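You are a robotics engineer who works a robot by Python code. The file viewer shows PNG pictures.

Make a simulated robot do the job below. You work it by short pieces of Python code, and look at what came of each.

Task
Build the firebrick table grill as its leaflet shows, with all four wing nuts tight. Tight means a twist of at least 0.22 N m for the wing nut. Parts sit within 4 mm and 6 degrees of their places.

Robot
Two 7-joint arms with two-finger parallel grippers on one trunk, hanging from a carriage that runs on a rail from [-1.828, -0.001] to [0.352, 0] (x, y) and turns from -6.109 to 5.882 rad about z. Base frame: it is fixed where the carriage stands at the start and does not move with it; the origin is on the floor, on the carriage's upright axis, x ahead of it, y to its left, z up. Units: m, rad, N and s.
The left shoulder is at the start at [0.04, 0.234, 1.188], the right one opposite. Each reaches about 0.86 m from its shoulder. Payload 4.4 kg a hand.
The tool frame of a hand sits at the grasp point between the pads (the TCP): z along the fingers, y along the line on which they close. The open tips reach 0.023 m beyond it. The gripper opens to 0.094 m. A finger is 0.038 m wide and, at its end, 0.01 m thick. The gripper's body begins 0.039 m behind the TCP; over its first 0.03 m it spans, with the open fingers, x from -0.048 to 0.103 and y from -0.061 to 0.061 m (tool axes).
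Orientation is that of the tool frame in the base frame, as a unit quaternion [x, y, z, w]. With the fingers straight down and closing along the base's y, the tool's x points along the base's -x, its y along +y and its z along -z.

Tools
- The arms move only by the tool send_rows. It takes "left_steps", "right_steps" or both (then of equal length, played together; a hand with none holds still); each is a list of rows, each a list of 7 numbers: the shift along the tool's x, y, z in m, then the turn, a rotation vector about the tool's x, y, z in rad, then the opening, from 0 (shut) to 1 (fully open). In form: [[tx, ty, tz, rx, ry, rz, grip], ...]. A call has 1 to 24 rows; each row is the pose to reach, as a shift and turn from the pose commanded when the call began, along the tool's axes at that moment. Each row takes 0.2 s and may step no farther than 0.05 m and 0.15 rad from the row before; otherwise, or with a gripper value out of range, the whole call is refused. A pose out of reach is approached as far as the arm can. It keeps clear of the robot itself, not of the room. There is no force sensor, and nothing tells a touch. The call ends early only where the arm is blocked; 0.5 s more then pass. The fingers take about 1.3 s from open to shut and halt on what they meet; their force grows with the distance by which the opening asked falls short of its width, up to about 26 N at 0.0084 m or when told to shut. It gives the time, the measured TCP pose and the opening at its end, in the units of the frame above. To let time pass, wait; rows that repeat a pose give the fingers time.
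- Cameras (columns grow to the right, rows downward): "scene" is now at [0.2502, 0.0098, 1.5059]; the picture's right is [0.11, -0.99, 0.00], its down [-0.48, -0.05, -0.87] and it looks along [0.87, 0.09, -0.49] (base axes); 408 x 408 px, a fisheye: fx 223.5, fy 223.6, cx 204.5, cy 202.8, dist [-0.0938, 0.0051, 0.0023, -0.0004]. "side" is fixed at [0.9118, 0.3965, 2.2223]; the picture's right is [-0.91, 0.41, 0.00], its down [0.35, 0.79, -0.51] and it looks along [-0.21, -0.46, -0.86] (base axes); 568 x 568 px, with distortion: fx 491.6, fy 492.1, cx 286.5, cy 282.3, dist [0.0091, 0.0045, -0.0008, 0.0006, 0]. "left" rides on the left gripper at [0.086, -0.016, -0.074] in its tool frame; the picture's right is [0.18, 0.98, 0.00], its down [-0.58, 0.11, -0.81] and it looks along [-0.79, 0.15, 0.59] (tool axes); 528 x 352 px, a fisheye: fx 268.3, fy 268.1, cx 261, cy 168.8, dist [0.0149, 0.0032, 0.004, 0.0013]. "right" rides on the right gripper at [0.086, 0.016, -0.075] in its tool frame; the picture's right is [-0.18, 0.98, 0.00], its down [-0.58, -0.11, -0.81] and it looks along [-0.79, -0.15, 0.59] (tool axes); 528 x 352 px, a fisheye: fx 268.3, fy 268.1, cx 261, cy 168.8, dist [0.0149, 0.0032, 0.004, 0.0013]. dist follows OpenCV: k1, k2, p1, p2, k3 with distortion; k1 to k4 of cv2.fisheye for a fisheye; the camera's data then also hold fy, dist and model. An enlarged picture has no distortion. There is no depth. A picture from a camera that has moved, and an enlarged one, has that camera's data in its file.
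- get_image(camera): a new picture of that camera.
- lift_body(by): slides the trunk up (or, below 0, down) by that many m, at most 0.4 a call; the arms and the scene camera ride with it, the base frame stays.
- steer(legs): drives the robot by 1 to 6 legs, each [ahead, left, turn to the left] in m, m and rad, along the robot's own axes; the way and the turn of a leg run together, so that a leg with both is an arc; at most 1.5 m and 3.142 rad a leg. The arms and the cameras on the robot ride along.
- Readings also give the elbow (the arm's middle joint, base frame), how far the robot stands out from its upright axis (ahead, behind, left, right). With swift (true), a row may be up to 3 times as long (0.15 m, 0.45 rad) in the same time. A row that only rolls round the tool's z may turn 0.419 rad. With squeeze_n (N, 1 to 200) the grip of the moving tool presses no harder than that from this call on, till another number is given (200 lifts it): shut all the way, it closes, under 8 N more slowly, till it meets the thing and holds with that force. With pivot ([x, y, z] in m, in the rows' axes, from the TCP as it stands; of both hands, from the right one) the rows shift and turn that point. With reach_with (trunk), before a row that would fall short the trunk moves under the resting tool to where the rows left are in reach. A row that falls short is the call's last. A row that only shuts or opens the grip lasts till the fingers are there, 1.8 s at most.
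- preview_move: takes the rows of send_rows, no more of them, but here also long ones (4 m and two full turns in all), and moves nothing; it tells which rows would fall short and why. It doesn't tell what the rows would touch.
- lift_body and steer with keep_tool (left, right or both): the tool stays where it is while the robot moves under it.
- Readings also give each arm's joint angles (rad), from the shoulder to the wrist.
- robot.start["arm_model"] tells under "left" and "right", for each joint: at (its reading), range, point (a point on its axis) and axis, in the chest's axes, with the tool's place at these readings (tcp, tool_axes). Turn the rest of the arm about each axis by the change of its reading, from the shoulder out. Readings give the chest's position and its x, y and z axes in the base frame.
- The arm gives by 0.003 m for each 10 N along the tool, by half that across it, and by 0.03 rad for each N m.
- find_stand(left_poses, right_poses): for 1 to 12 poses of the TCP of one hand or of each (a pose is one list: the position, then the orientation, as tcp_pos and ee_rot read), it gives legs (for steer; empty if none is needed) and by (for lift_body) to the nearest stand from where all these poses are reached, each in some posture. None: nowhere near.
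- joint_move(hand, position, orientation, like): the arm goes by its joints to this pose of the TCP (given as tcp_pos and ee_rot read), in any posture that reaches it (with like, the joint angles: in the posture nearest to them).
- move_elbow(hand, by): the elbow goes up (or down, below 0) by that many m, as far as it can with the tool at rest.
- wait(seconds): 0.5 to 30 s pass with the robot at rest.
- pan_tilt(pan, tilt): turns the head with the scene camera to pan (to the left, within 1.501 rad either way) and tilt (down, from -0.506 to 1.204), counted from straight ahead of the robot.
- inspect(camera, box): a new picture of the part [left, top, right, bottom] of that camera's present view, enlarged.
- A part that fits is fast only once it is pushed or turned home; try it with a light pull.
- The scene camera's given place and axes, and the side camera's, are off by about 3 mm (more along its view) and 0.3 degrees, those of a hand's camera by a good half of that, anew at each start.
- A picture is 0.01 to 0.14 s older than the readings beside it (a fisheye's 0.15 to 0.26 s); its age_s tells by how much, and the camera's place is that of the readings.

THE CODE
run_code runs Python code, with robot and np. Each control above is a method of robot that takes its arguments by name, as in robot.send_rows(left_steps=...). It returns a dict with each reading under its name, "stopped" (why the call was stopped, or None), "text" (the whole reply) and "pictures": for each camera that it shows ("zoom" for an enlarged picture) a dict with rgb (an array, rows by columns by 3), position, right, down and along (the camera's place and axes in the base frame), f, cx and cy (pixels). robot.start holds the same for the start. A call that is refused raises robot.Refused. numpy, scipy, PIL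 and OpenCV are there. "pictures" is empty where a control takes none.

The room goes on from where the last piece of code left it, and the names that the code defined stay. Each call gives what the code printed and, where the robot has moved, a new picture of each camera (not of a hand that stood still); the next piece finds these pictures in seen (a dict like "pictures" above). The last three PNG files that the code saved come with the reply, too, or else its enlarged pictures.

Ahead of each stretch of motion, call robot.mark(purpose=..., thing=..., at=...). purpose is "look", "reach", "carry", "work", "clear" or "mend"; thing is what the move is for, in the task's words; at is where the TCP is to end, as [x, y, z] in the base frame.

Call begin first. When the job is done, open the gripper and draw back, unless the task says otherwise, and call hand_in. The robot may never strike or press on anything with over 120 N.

Request:
begin()

```text
The code runs in /workdir/runs/start0.
clock: 0.0
left_tcp_pos: [0.6229, 0.1495, 1.2401]
left_ee_rot: [0.0, 1.0, 0.0, 0.001]
left_width: 0.094
left_joint angles: [1.754, 0.351, -1.229, 1.114, 1.552, -2.011, 0.787]
left_elbow: [0.3951, 0.3352, 1.2649]
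right_tcp_pos: [0.5426, -0.3027, 1.1797]
right_ee_rot: [0.0, 1.0, 0.0, 0.001]
right_width: 0.0937
right_joint angles: [1.578, 0.831, -1.136, 1.618, 1.597, -2.011, 0.794]
right_elbow: [0.3126, -0.4929, 1.2035]
trunk travel left (down, up): [-0.325, 0.445]
robot x, y, heading: [-0.002, 0.0, -0.002]
stands out: [0.679, 0.094, 0.417, 0.573]
chest position: [0.0006, -0.0007, 1.1884]
chest axes: [[1.0, 0.0, 0.0], [0.0, 1.0, 0.0], [0.0, 0.0, 1.0]]
head pan, tilt: [0.108, 0.51]
at 0 s; pictures: scene, right, left, side
```

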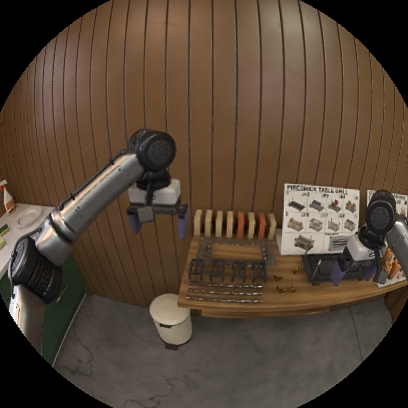

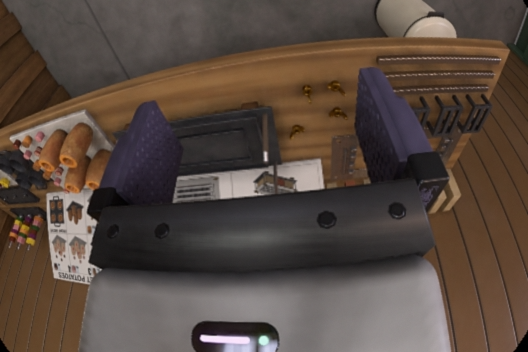

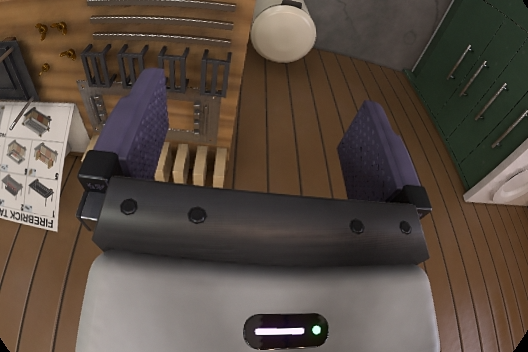

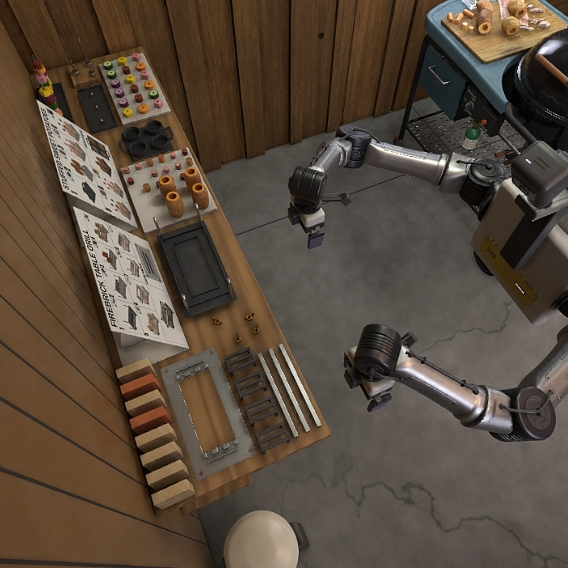

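```python
from PIL import Image
import cv2
print(robot.start.keys())
print(robot.start['arm_model'])
def save(p,name):
    Image.fromarray(p['rgb']).save(name)
r=robot.inspect(camera='scene',box=[275,178,365,268])
print(r['text']); print({k:v for k,v in r['pictures']['zoom'].items() if k!='rgb'}, r['pictures']['zoom']['rgb'].shape)
save(r['pictures']['zoom'],'a.png')
r=robot.inspect(camera='side',box=[60,200,200,370])
save(r['pictures']['zoom'],'b.png')
r=robot.inspect(camera='side',box=[105,300,335,530])
save(r['pictures']['zoom'],'c.png')
```

```text
dict_keys(['stopped', 'text', 'clock', 'left_tcp_pos', 'left_ee_rot', 'left_width', 'left_joint angles', 'left_elbow', 'right_tcp_pos', 'right_ee_rot', 'right_width', 'right_joint angles', 'right_elbow', 'trunk travel left (down, up)', 'robot x, y, heading', 'stands out', 'chest position', 'chest axes', 'head pan, tilt', 'pictures', 'arm_model'])
{'left': {'at': [1.7544, 0.35116, -1.22836, 1.11335, 1.55107, -2.00992, 0.78802], 'range': [[-1.15192, 2.96706], [-0.40143, 2.56563], [-2.56563, 2.56563], [0.03491, 2.51327], [-2.86234, 2.86234], [-2.00713, 2.00713], [-3.00197, 3.00197]], 'point': [[0.04, 0.1614, 0.0], [0.04, 0.2344, 0.0], [0.1437, 0.273, 0.0193], [0.3938, 0.3355, 0.0764], [0.4826, 0.2906, 0.1201], [0.624, 0.1486, 0.2142], [0.6239, 0.1486, 0.1592]], 'axis': [[0.0, -1.0, 0.0], [-0.1827, 0.0, 0.9832], [-0.9232, -0.344, -0.1715], [0.2856, -0.3153, -0.905], [-0.6385, 0.6416, -0.4251], [-0.7088, -0.7054, 0.0002], [0.0002, 0.0, 1.0]], 'slides': [False, False, False, False, False, False, False], 'tcp': [0.6239, 0.1486, 0.0522], 'tool_axes': [[-1.0, -0.0001, 0.0002], [-0.0001, 1.0, 0.0], [-0.0002, 0.0, -1.0]]}, 'right': {'at': [1.57725, 0.83008, -1.13656, 1.61809, 1.59715, -2.0101, 0.7936], 'range': [[-1.15192, 2.96706],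 [-0.40143, 2.56563], [-2.56563, 2.56563], [0.03491, 2.51327], [-2.86234, 2.86234], [-2.00713, 2.00713], [-3.00197, 3.00197]], 'point': [[0.04, -0.1614, 0.0], [0.04, -0.2343, 0.0], [0.1158, -0.3173, 0.0005], [0.3136, -0.4916, 0.0149], [0.4017, -0.4464, 0.0599], [0.542, -0.3033, 0.1538], [0.542, -0.3034, 0.0988]], 'axis': [[0.0, -1.0, 0.0], [0.0065, 0.0, -1.0], [0.6749, -0.7379, 0.0044], [-0.3163, -0.2839, 0.9052], [0.6341, 0.6464, 0.4244], [0.7137, -0.7005, 0.0005], [-0.0003, -0.001, -1.0]], 'slides': [False, False, False, False, False, False, False], 'tcp': [0.542, -0.3035, -0.0082], 'tool_axes': [[-1.0, -0.0012, 0.0004], [-0.0012, 1.0, -0.001], [-0.0003, -0.001, -1.0]]}}
2.71 times; it has an f, cx and cy of its own
{'position': array([0.2502, 0.0098, 1.5059]), 'right': array([ 0.1078, -0.9942,  0.    ]), 'down': array([-0.485 , -0.0526, -0.873 ]), 'along': array([ 0.8679,  0.0941, -0.4878]), 'f': 606.5, 'cx': -201.1, 'cy': 124.8, 'age_s': 0.186} (408, 408, 3)
at 0 s; pictures: a.png, b.png, c.png
```

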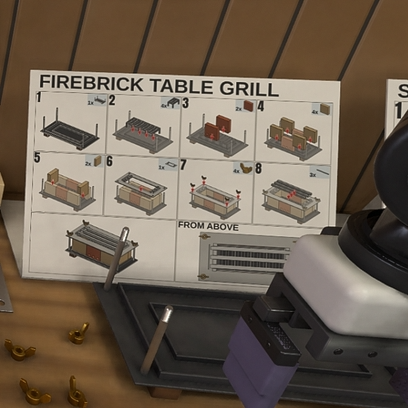

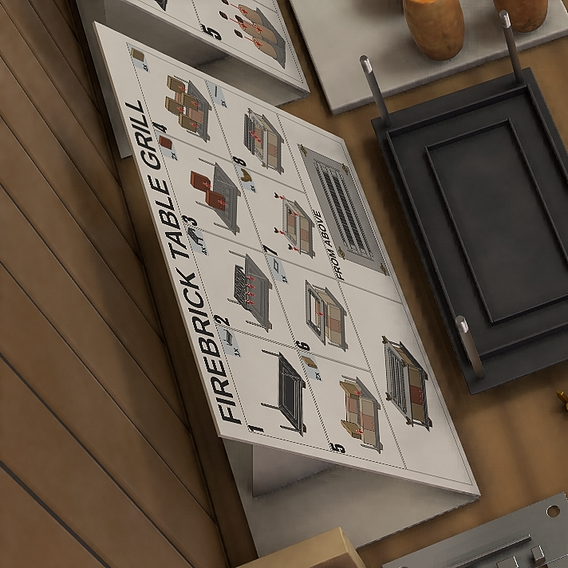

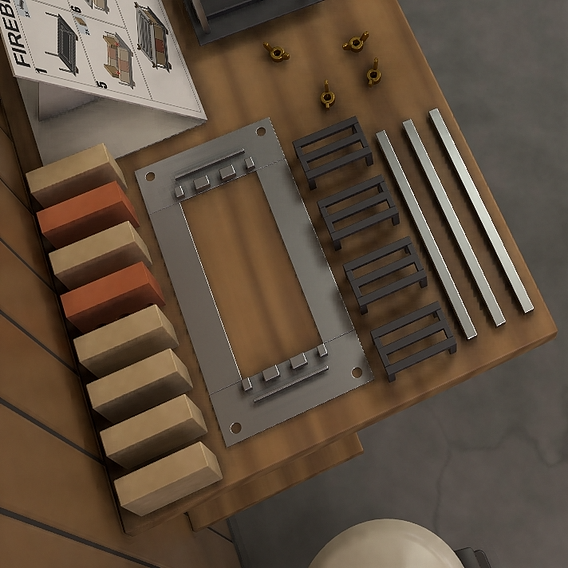

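```python
def zoom(cam,box,name=None):
    r=robot.inspect(camera=cam,box=box)
    p=r['pictures']['zoom']
    if name: save(p,name)
    return p
def mosaic(ps,cols,name,scale=1):
    ims=[p['rgb'] if isinstance(p,dict) else p for p in ps]
    h=max(i.shape[0] for i in ims); w=max(i.shape[1] for i in ims)
    rows=(len(ims)+cols-1)//cols
    M=np.zeros((rows*h,cols*w,3),np.uint8)
    for k,i in enumerate(ims):
        M[(k//cols)*h:(k//cols)*h+i.shape[0],(k%cols)*w:(k%cols)*w+i.shape[1]]=i
    if scale!=1: M=cv2.resize(M,None,fx=scale,fy=scale,interpolation=cv2.INTER_CUBIC)
    Image.fromarray(M).save(name)
p=zoom('scene',[280,185,324,229]); print(p['f'])
p2=zoom('scene',[316,188,360,232])
p3=zoom('scene',[278,215,322,259])
p4=zoom('scene',[314,215,358,259])
mosaic([p,p2,p3,p4],2,'a.png',1.5)
```

```text
1522.0
at 0 s; pictures: a.png
```

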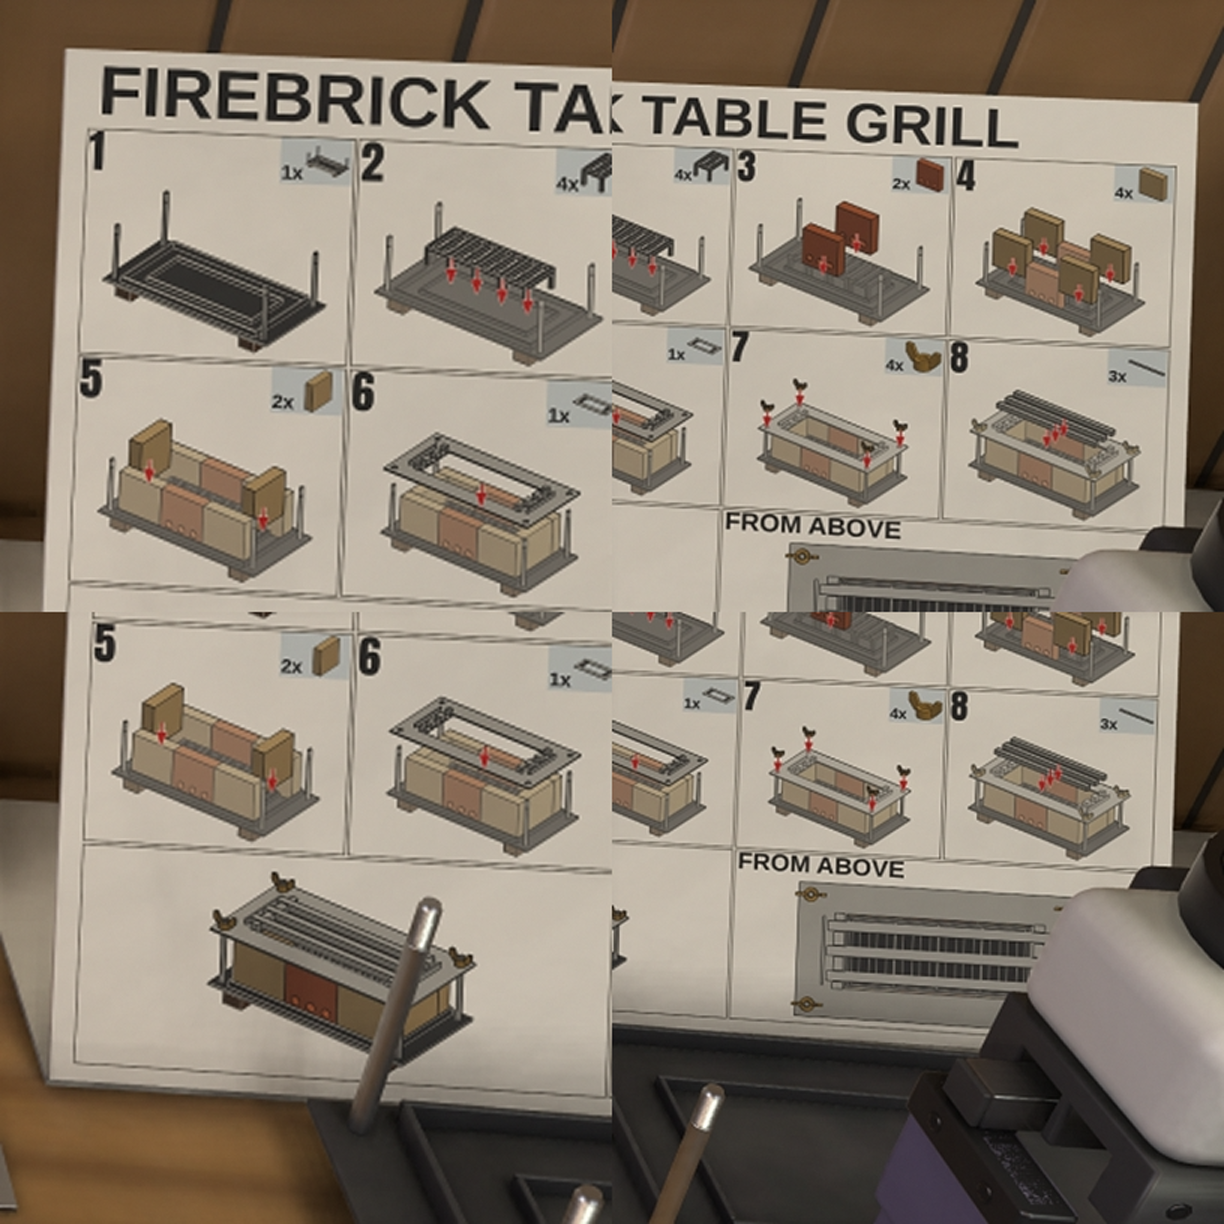

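```python
ps=[zoom('scene',b) for b in ([283,192,305,214],[301,193,323,215],[320,194,342,216],[339,195,361,217])]
mosaic(ps,2,'a.png',1.5)
ps=[zoom('scene',b) for b in ([185,200,235,250],[230,200,280,250],[183,250,238,305],[228,250,283,305])]
mosaic(ps,2,'b.png',1.5)
ps=[zoom('side',b) for b in ([110,350,200,440],[130,425,220,515],[215,340,305,430],[190,290,280,380])]
mosaic(ps,2,'c.png',1.1)
```

```text
at 0 s; pictures: a.png, b.png, c.png
```

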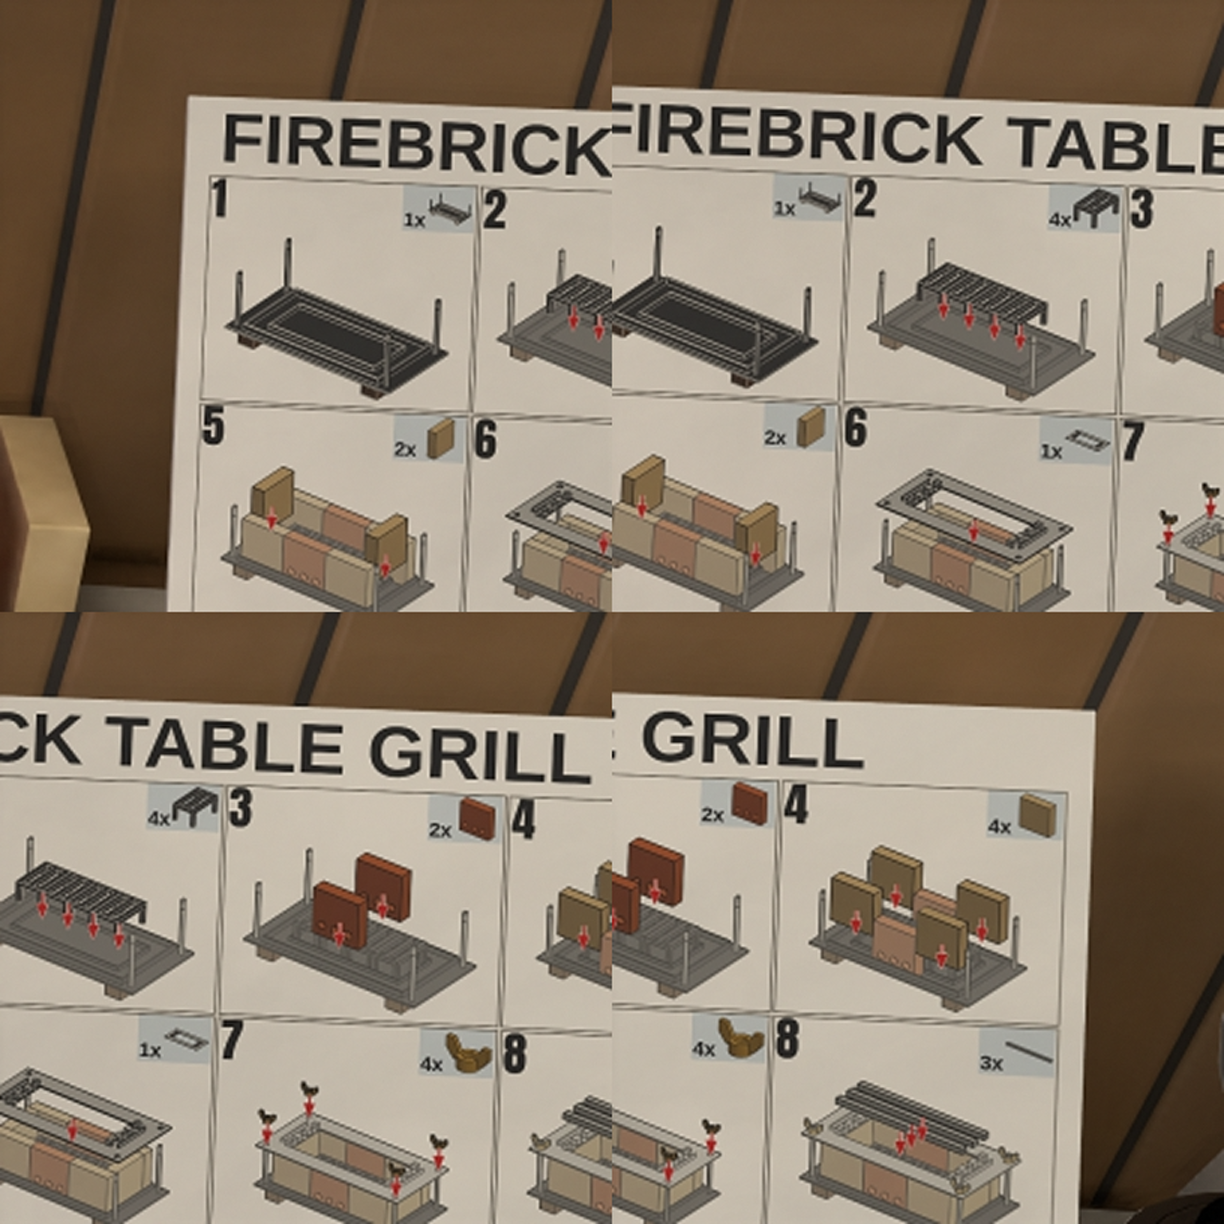

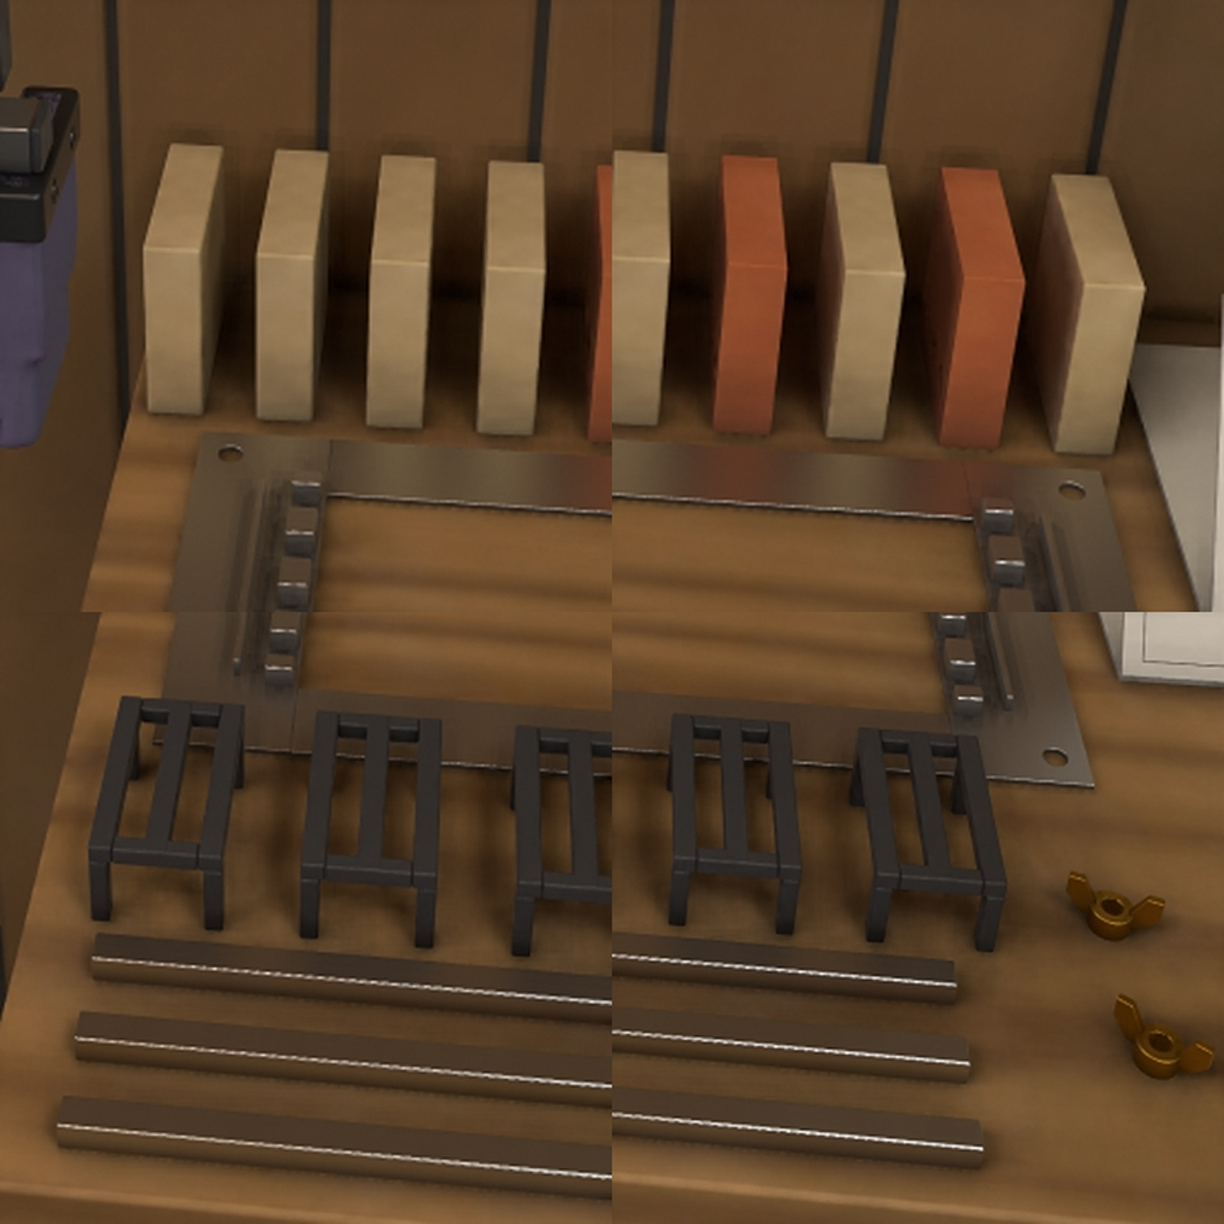

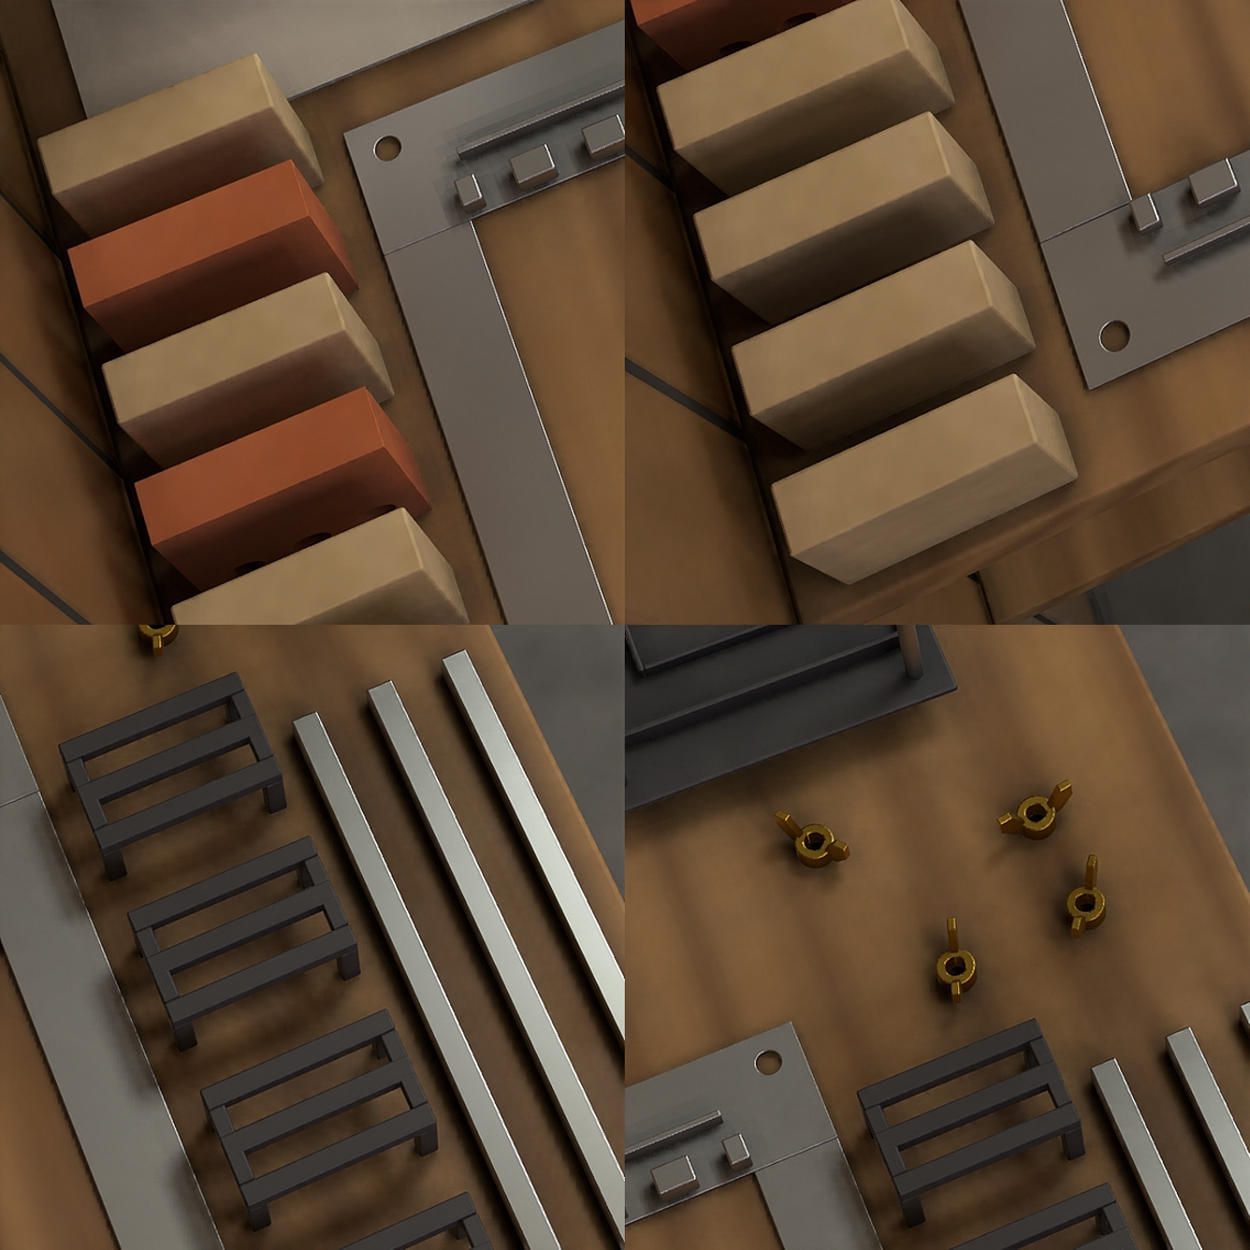

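```python
P={}
def ray(p,u,v):
    d=p['along']+p['right']*(u-p['cx'])/p['f']+p['down']*(v-p['cy'])/p['f']
    return np.array(p['position']),d/np.linalg.norm(d)
def proj(p,X):
    X=np.atleast_2d(X)-p['position']
    z=X@p['along']
    return np.stack([p['cx']+p['f']*(X@p['right'])/z,p['cy']+p['f']*(X@p['down'])/z],-1)
def tri(obs):
    A=np.zeros((3,3));b=np.zeros(3);rs=[]
    for p,u,v in obs:
        o,d=ray(p,u,v);M=np.eye(3)-np.outer(d,d);A+=M;b+=M@o;rs.append((o,M))
    X=np.linalg.solve(A,b)
    return X,[round(float(np.linalg.norm(M@(X-o)))*1000,1) for o,M in rs]
def onz(p,u,v,z):
    o,d=ray(p,u,v);return o+d*(z-o[2])/d[2]
def show(p,name,scale=2,grid=50,pts=None,lines=None,gain=1.0):
    im=np.clip(255*(p['rgb']/255.)**(1/gain),0,255).astype(np.uint8)
    im=cv2.resize(im,None,fx=scale,fy=scale,interpolation=cv2.INTER_CUBIC)
    S=lambda q:(int(round((q[0]+.5)*scale-.5)),int(round((q[1]+.5)*scale-.5)))
    if lines is not None:
        for a,b in lines:
            q=proj(p,np.array([a,b])); cv2.line(im,S(q[0]),S(q[1]),(0,255,0),1,cv2.LINE_AA)
    if pts is not None:
        for q in proj(p,np.array(pts)): cv2.drawMarker(im,S(q),(255,0,255),cv2.MARKER_CROSS,9,1)
    if name: Image.fromarray(im).save(name)
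    return im
P['sc1']=zoom('scene',[180,200,290,310]);P['sd1']=zoom('side',[110,320,320,530])
show(P['sc1'],'a.png',3);show(P['sd1'],'b.png',2)
print(P['sc1']['f'],P['sd1']['f'])
```

```text
689.6 1330.3
at 0 s; pictures: a.png, b.png
```

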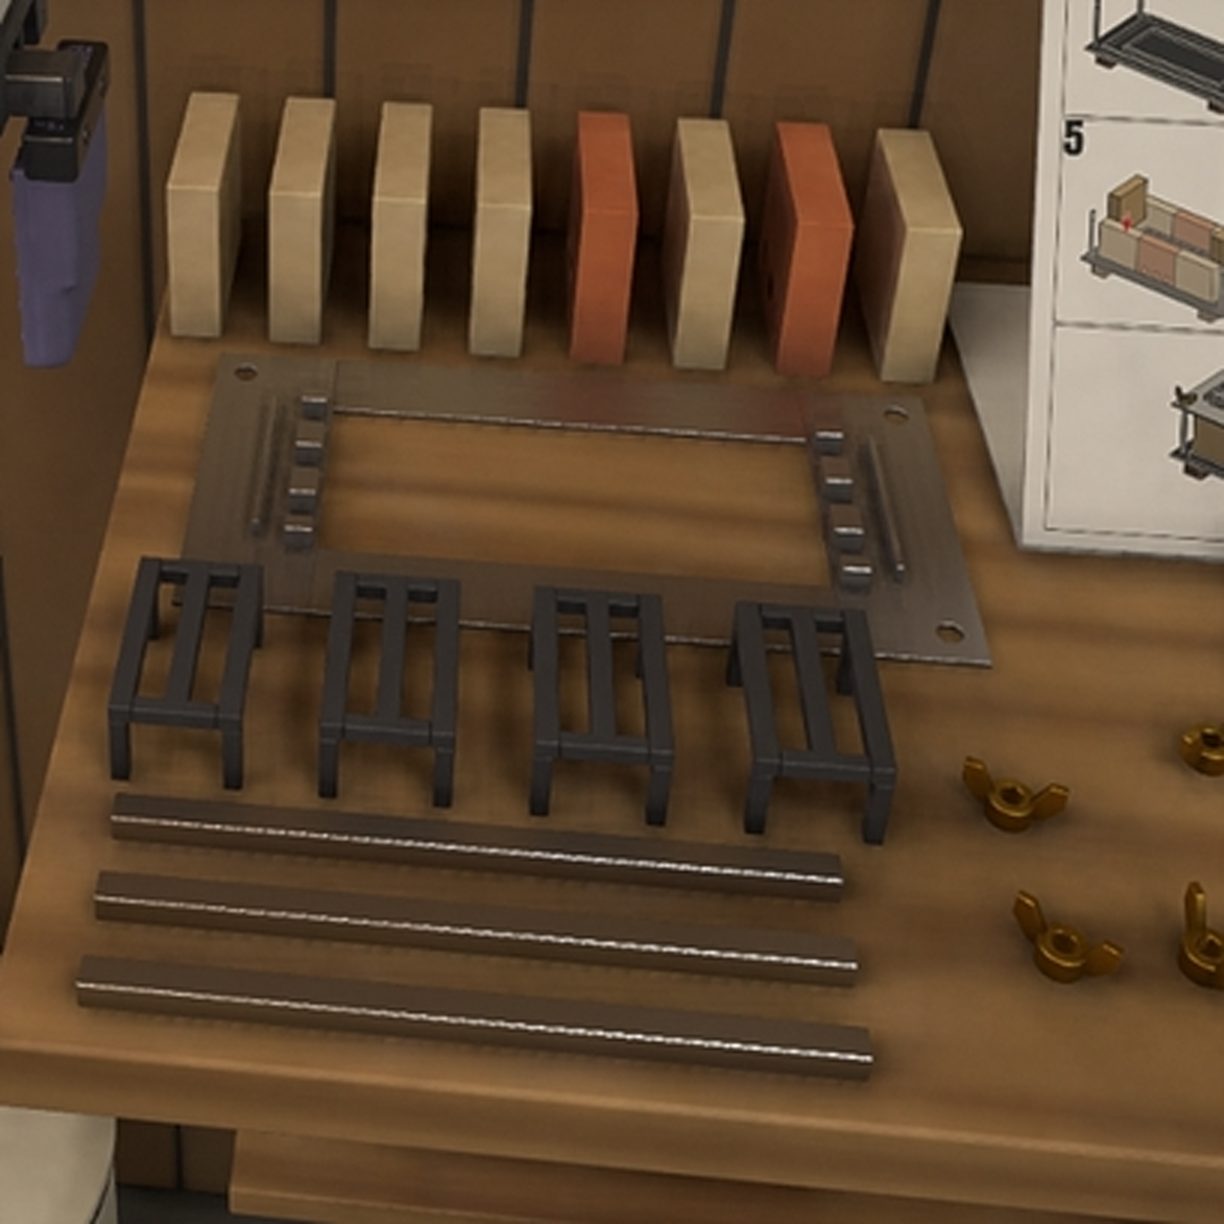

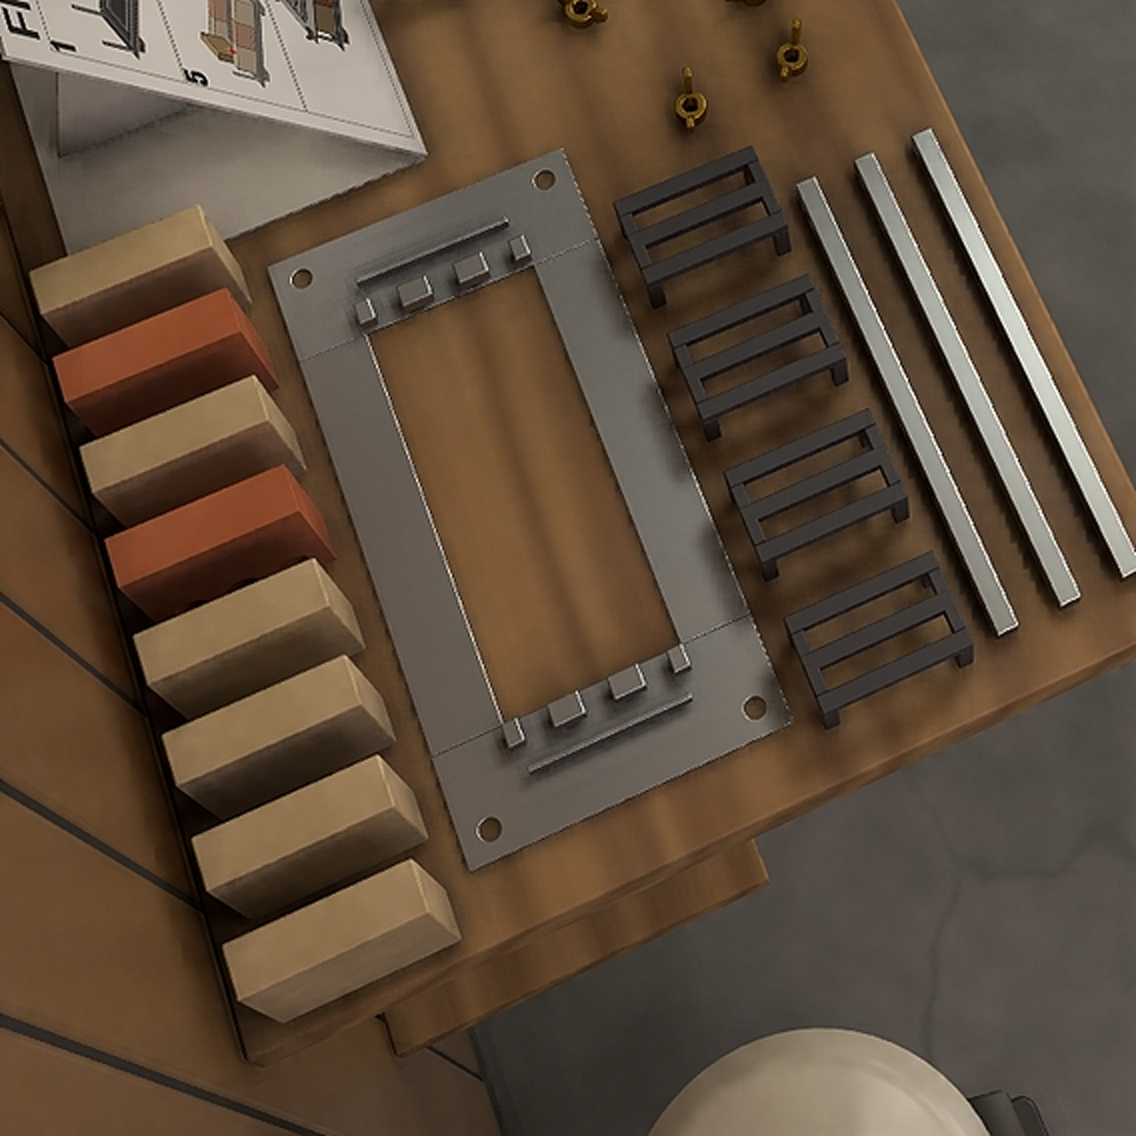

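```python
np.set_printoptions(precision=4,suppress=True,linewidth=160)
def U(p,u,v,s): return (p,(u+.5)/s-.5,(v+.5)/s-.5)
pairs={'holeFL':((245,372),(489,828)),'holeFR':((895,413),(301,278)),'holeNR':((950,631),(543,179)),
'cornNR':((991,663),(564,148)),'cornFR':((921,397),(268,266)),'cornFL':((222,354),(471,870)),
'b1 top near L':((167,185),(430,908)),'b1 top near R':((218,189),(412,859)),'b1 top far L':((191,93),(240,997)),'b1 top far R':((238,94),(222,945)),'b1 bot near L':((171,334),(460,938)),
'b8 top near L':((905,230),(213,246)),'b8 top near R':((961,231),(198,205)),'b8 top far L':((878,129),(42,315)),'b8 top far R':((928,131),(29,272)),'b8 bot near L':((884,380),(253,305)),
'g1 top near L':((109,705),(968,631)),'g1 top near R':((244,711),(933,551)),'g1 top far L':((141,557),(817,700)),'g1 top far R':((262,565),(785,617)),'g1 bot near L':((112,779),(973,661)),
'g4 top near L':((749,759),(784,218)),'g4 top near R':((896,766),(751,146)),'g4 top far L':((735,602),(643,276)),'g4 top far R':((864,609),(613,203)),
'bar1 L near':((111,818),(1018,628)),'bar1 R near':((843,881),(817,177)),'bar3 L near':((77,985),(1140,569)),'bar3 R near':((872,1058),(931,128)),
'nut1':((1014,795),(690,104)),'nut2':((1064,942),(791,58))}
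for k,(a,b) in pairs.items():
    print(k,*tri([U(P['sc1'],*a,3),U(P['sd1'],*b,2)]))
P['sc2']=zoom('scene',[265,225,385,305]);P['sd2']=zoom('side',[135,200,275,340])
show(P['sc2'],'a.png',3,gain=1.5);show(P['sd2'],'b.png',2,gain=1.5)
```

```text
holeFL [1.0238 0.1028 0.8827] [1.2, 1.2]
holeFR [ 1.0237 -0.1985  0.8845] [1.9, 1.9]
holeNR [ 0.8883 -0.1994  0.8837] [2.0, 2.0]
cornNR [ 0.8718 -0.2119  0.8842] [2.3, 2.3]
cornFR [ 1.0377 -0.2126  0.8837] [2.0, 2.0]
cornFL [1.038  0.1162 0.881 ] [1.8, 1.8]
b1 top near L [1.0512 0.1424 0.9682] [1.1, 1.1]
b1 top near R [1.0523 0.119  0.9667] [1.7, 1.7]
b1 top far L [1.1377 0.1428 0.9669] [0.9, 0.9]
b1 top far R [1.1389 0.1193 0.967 ] [1.1, 1.1]
b1 bot near L [1.0524 0.1427 0.88  ] [1.3, 1.3]
b8 top near L [ 1.0518 -0.1955  0.9674] [1.5, 1.5]
b8 top near R [ 1.0525 -0.2199  0.968 ] [2.0, 2.0]
b8 top far L [ 1.1386 -0.1958  0.9673] [2.0, 2.0]
b8 top far R [ 1.1387 -0.2199  0.9677] [1.8, 1.8]
b8 bot near L [ 1.0516 -0.1972  0.8809] [2.9, 2.9]
g1 top near L [0.7811 0.1227 0.9208] [0.9, 0.9]
g1 top near R [0.7821 0.0769 0.9202] [3.1, 3.1]
g1 top far L [0.8593 0.1228 0.9196] [1.5, 1.5]
g1 top far R [0.8594 0.0774 0.9185] [1.8, 1.8]
g1 bot near L [0.7817 0.1257 0.8797] [1.7, 1.7]
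g4 top near L [ 0.7817 -0.108   0.9202] [1.1, 1.1]
g4 top near R [ 0.7826 -0.1561  0.9202] [2.2, 2.2]
g4 top far L [ 0.8598 -0.1096  0.919 ] [0.5, 0.5]
g4 top far R [ 0.8602 -0.1563  0.9189] [2.1, 2.1]
bar1 L near [0.7561 0.1218 0.889 ] [2.2, 2.2]
bar1 R near [ 0.7544 -0.1373  0.8923] [2.7, 2.7]
bar3 L near [0.6884 0.121  0.8885] [1.6, 1.6]
bar3 R near [ 0.6872 -0.1378  0.8922] [2.3, 2.3]
nut1 [ 0.8006 -0.2053  0.8906] [2.4, 2.4]
nut2 [ 0.7399 -0.2093  0.8894] [2.9, 2.9]
at 0 s; pictures: a.png, b.png
```

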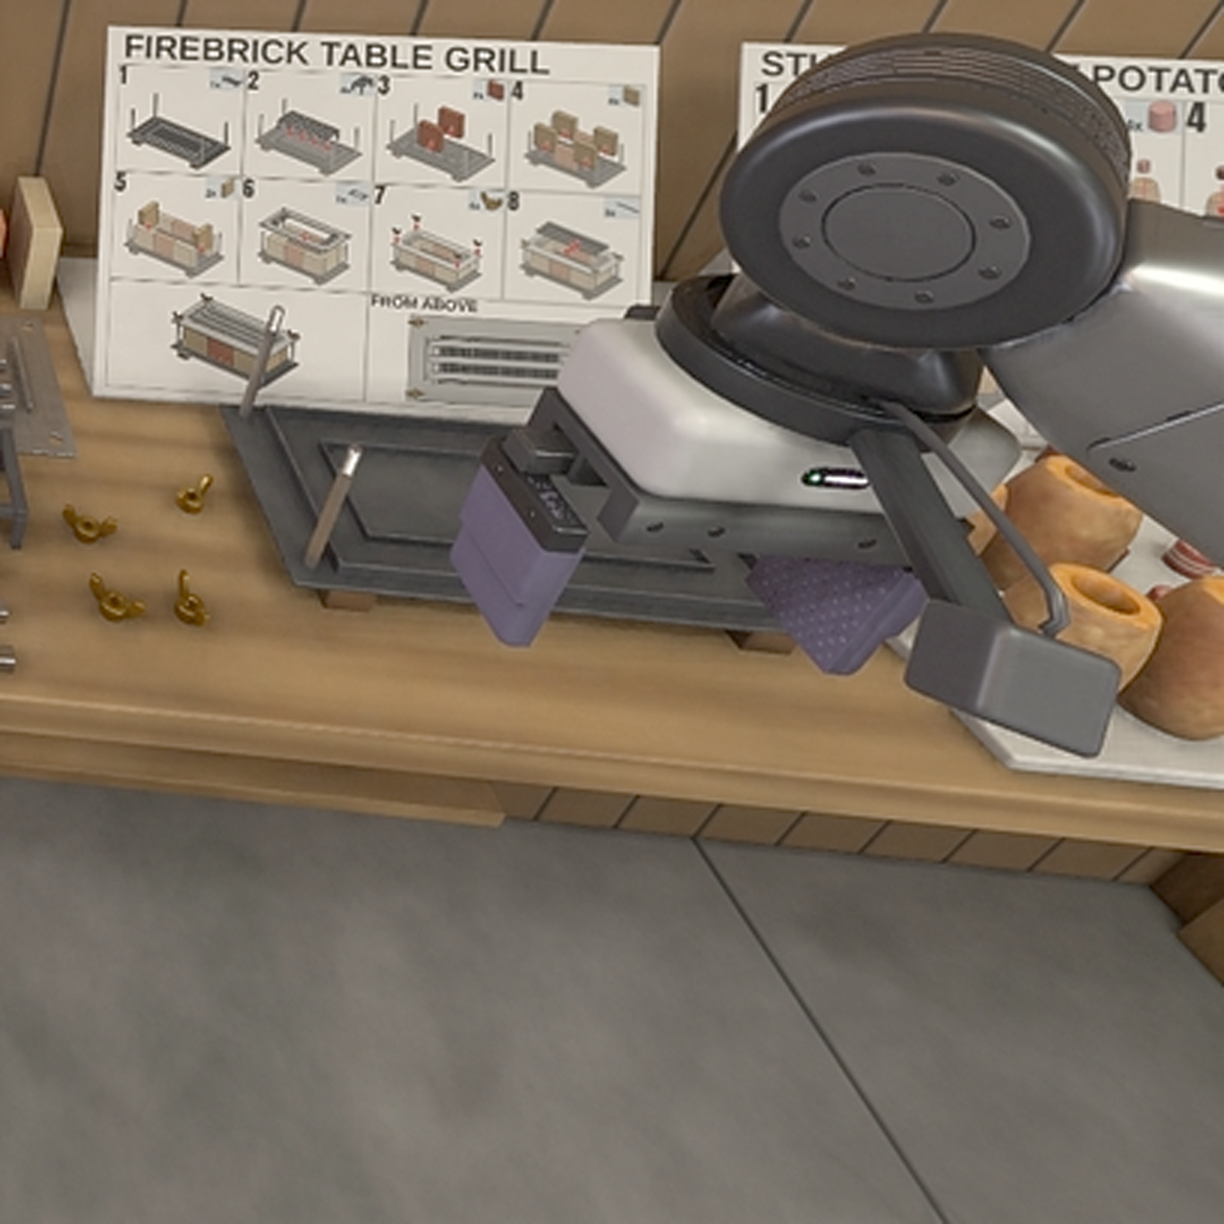

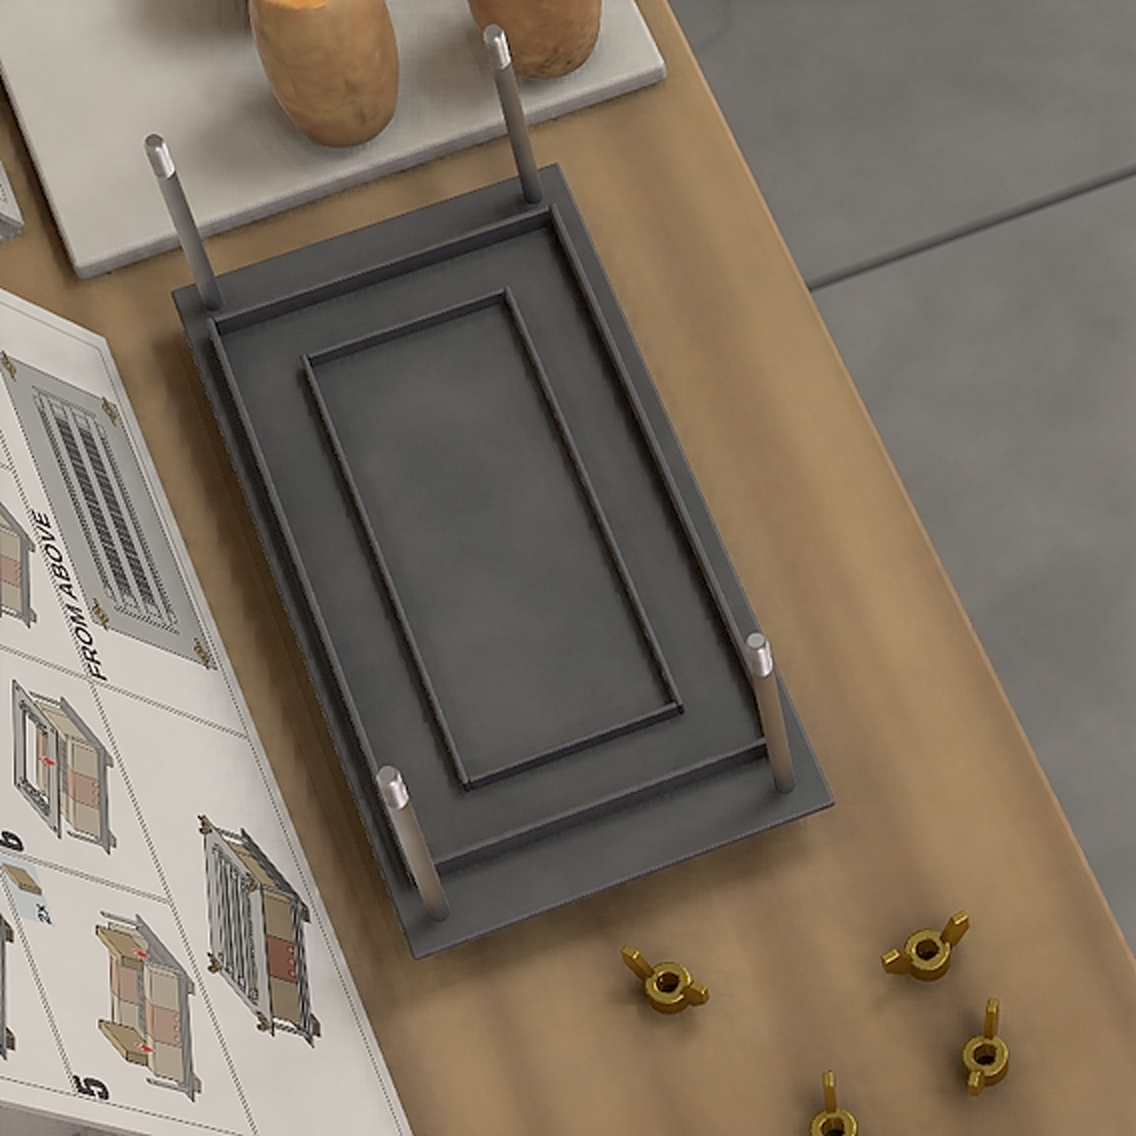

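```python
pairs2={'studFL top':((278,309),(388,773)),'studNL top':((356,449),(757,640)),'studFL bot':((245,412),(437,915)),'studNL bot':((311,563),(784,788)),
'base NL':((296,584),(833,802)),'base FL':((219,407),(416,957)),'inner FL':((320,443),(465,783)),'inner NL':((366,530),(681,705)),'nut3':((193,492),(667,982)),'nut4':((191,601),(928,948))}
for k,(a,b) in pairs2.items():
    print(k,*tri([U(P['sc2'],*a,3),U(P['sd2'],*b,2)]))
sd=P['sd2']
for k,q,z in [('studFR top',(155,141),1.017),('studNR top',(494,32),1.017),('studFR bot',(213,305),.905),('studNR bot',(532,199),.905),('base NR',(556,164),.905),('base FR',(173,291),.905),('inner FR',(304,356),.912),('inner NR',(508,287),.912),('outer FR',(210,319),.915),('outer NR',(554,204),.915),('outer FL',(413,876),.915),('leaf',(105,338),.881)]:
    print(k,onz(*U(sd,*q,2),z))
P['sd3']=zoom('side',[60,190,210,380]); show(P['sd3'],'a.png',2)
```

```text
studFL top [ 0.9025 -0.3371  1.0125] [1.5, 1.5]
studNL top [ 0.7667 -0.3351  1.0132] [2.0, 2.0]
studFL bot [ 0.9039 -0.3367  0.9107] [3.8, 3.8]
studNL bot [ 0.7679 -0.3354  0.9084] [3.7, 3.7]
base NL [ 0.753  -0.3227  0.9054] [2.6, 2.6]
base FL [ 0.9165 -0.3251  0.9033] [1.7, 1.7]
inner FL [ 0.8767 -0.3828  0.9116] [2.0, 2.0]
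inner NL [ 0.7916 -0.3781  0.9178] [2.4, 2.4]
nut3 [ 0.8352 -0.2837  0.8939] [2.9, 2.9]
nut4 [ 0.7421 -0.2568  0.8936] [2.5, 2.5]
studFR top [ 0.8976 -0.6316  1.017 ]
studNR top [ 0.7628 -0.6292  1.017 ]
studFR bot [ 0.8987 -0.6365  0.905 ]
studNR bot [ 0.7633 -0.6343  0.905 ]
base NR [ 0.7483 -0.6474  0.905 ]
base FR [ 0.9115 -0.6499  0.905 ]
inner FR [ 0.8729 -0.592   0.912 ]
inner NR [ 0.7875 -0.5908  0.912 ]
outer FR [ 0.9019 -0.6225  0.915 ]
outer NR [ 0.7571 -0.6204  0.915 ]
outer FL [ 0.907 -0.349  0.915]
leaf [ 0.9437 -0.6575  0.881 ]
at 0 s; pictures: a.png
```

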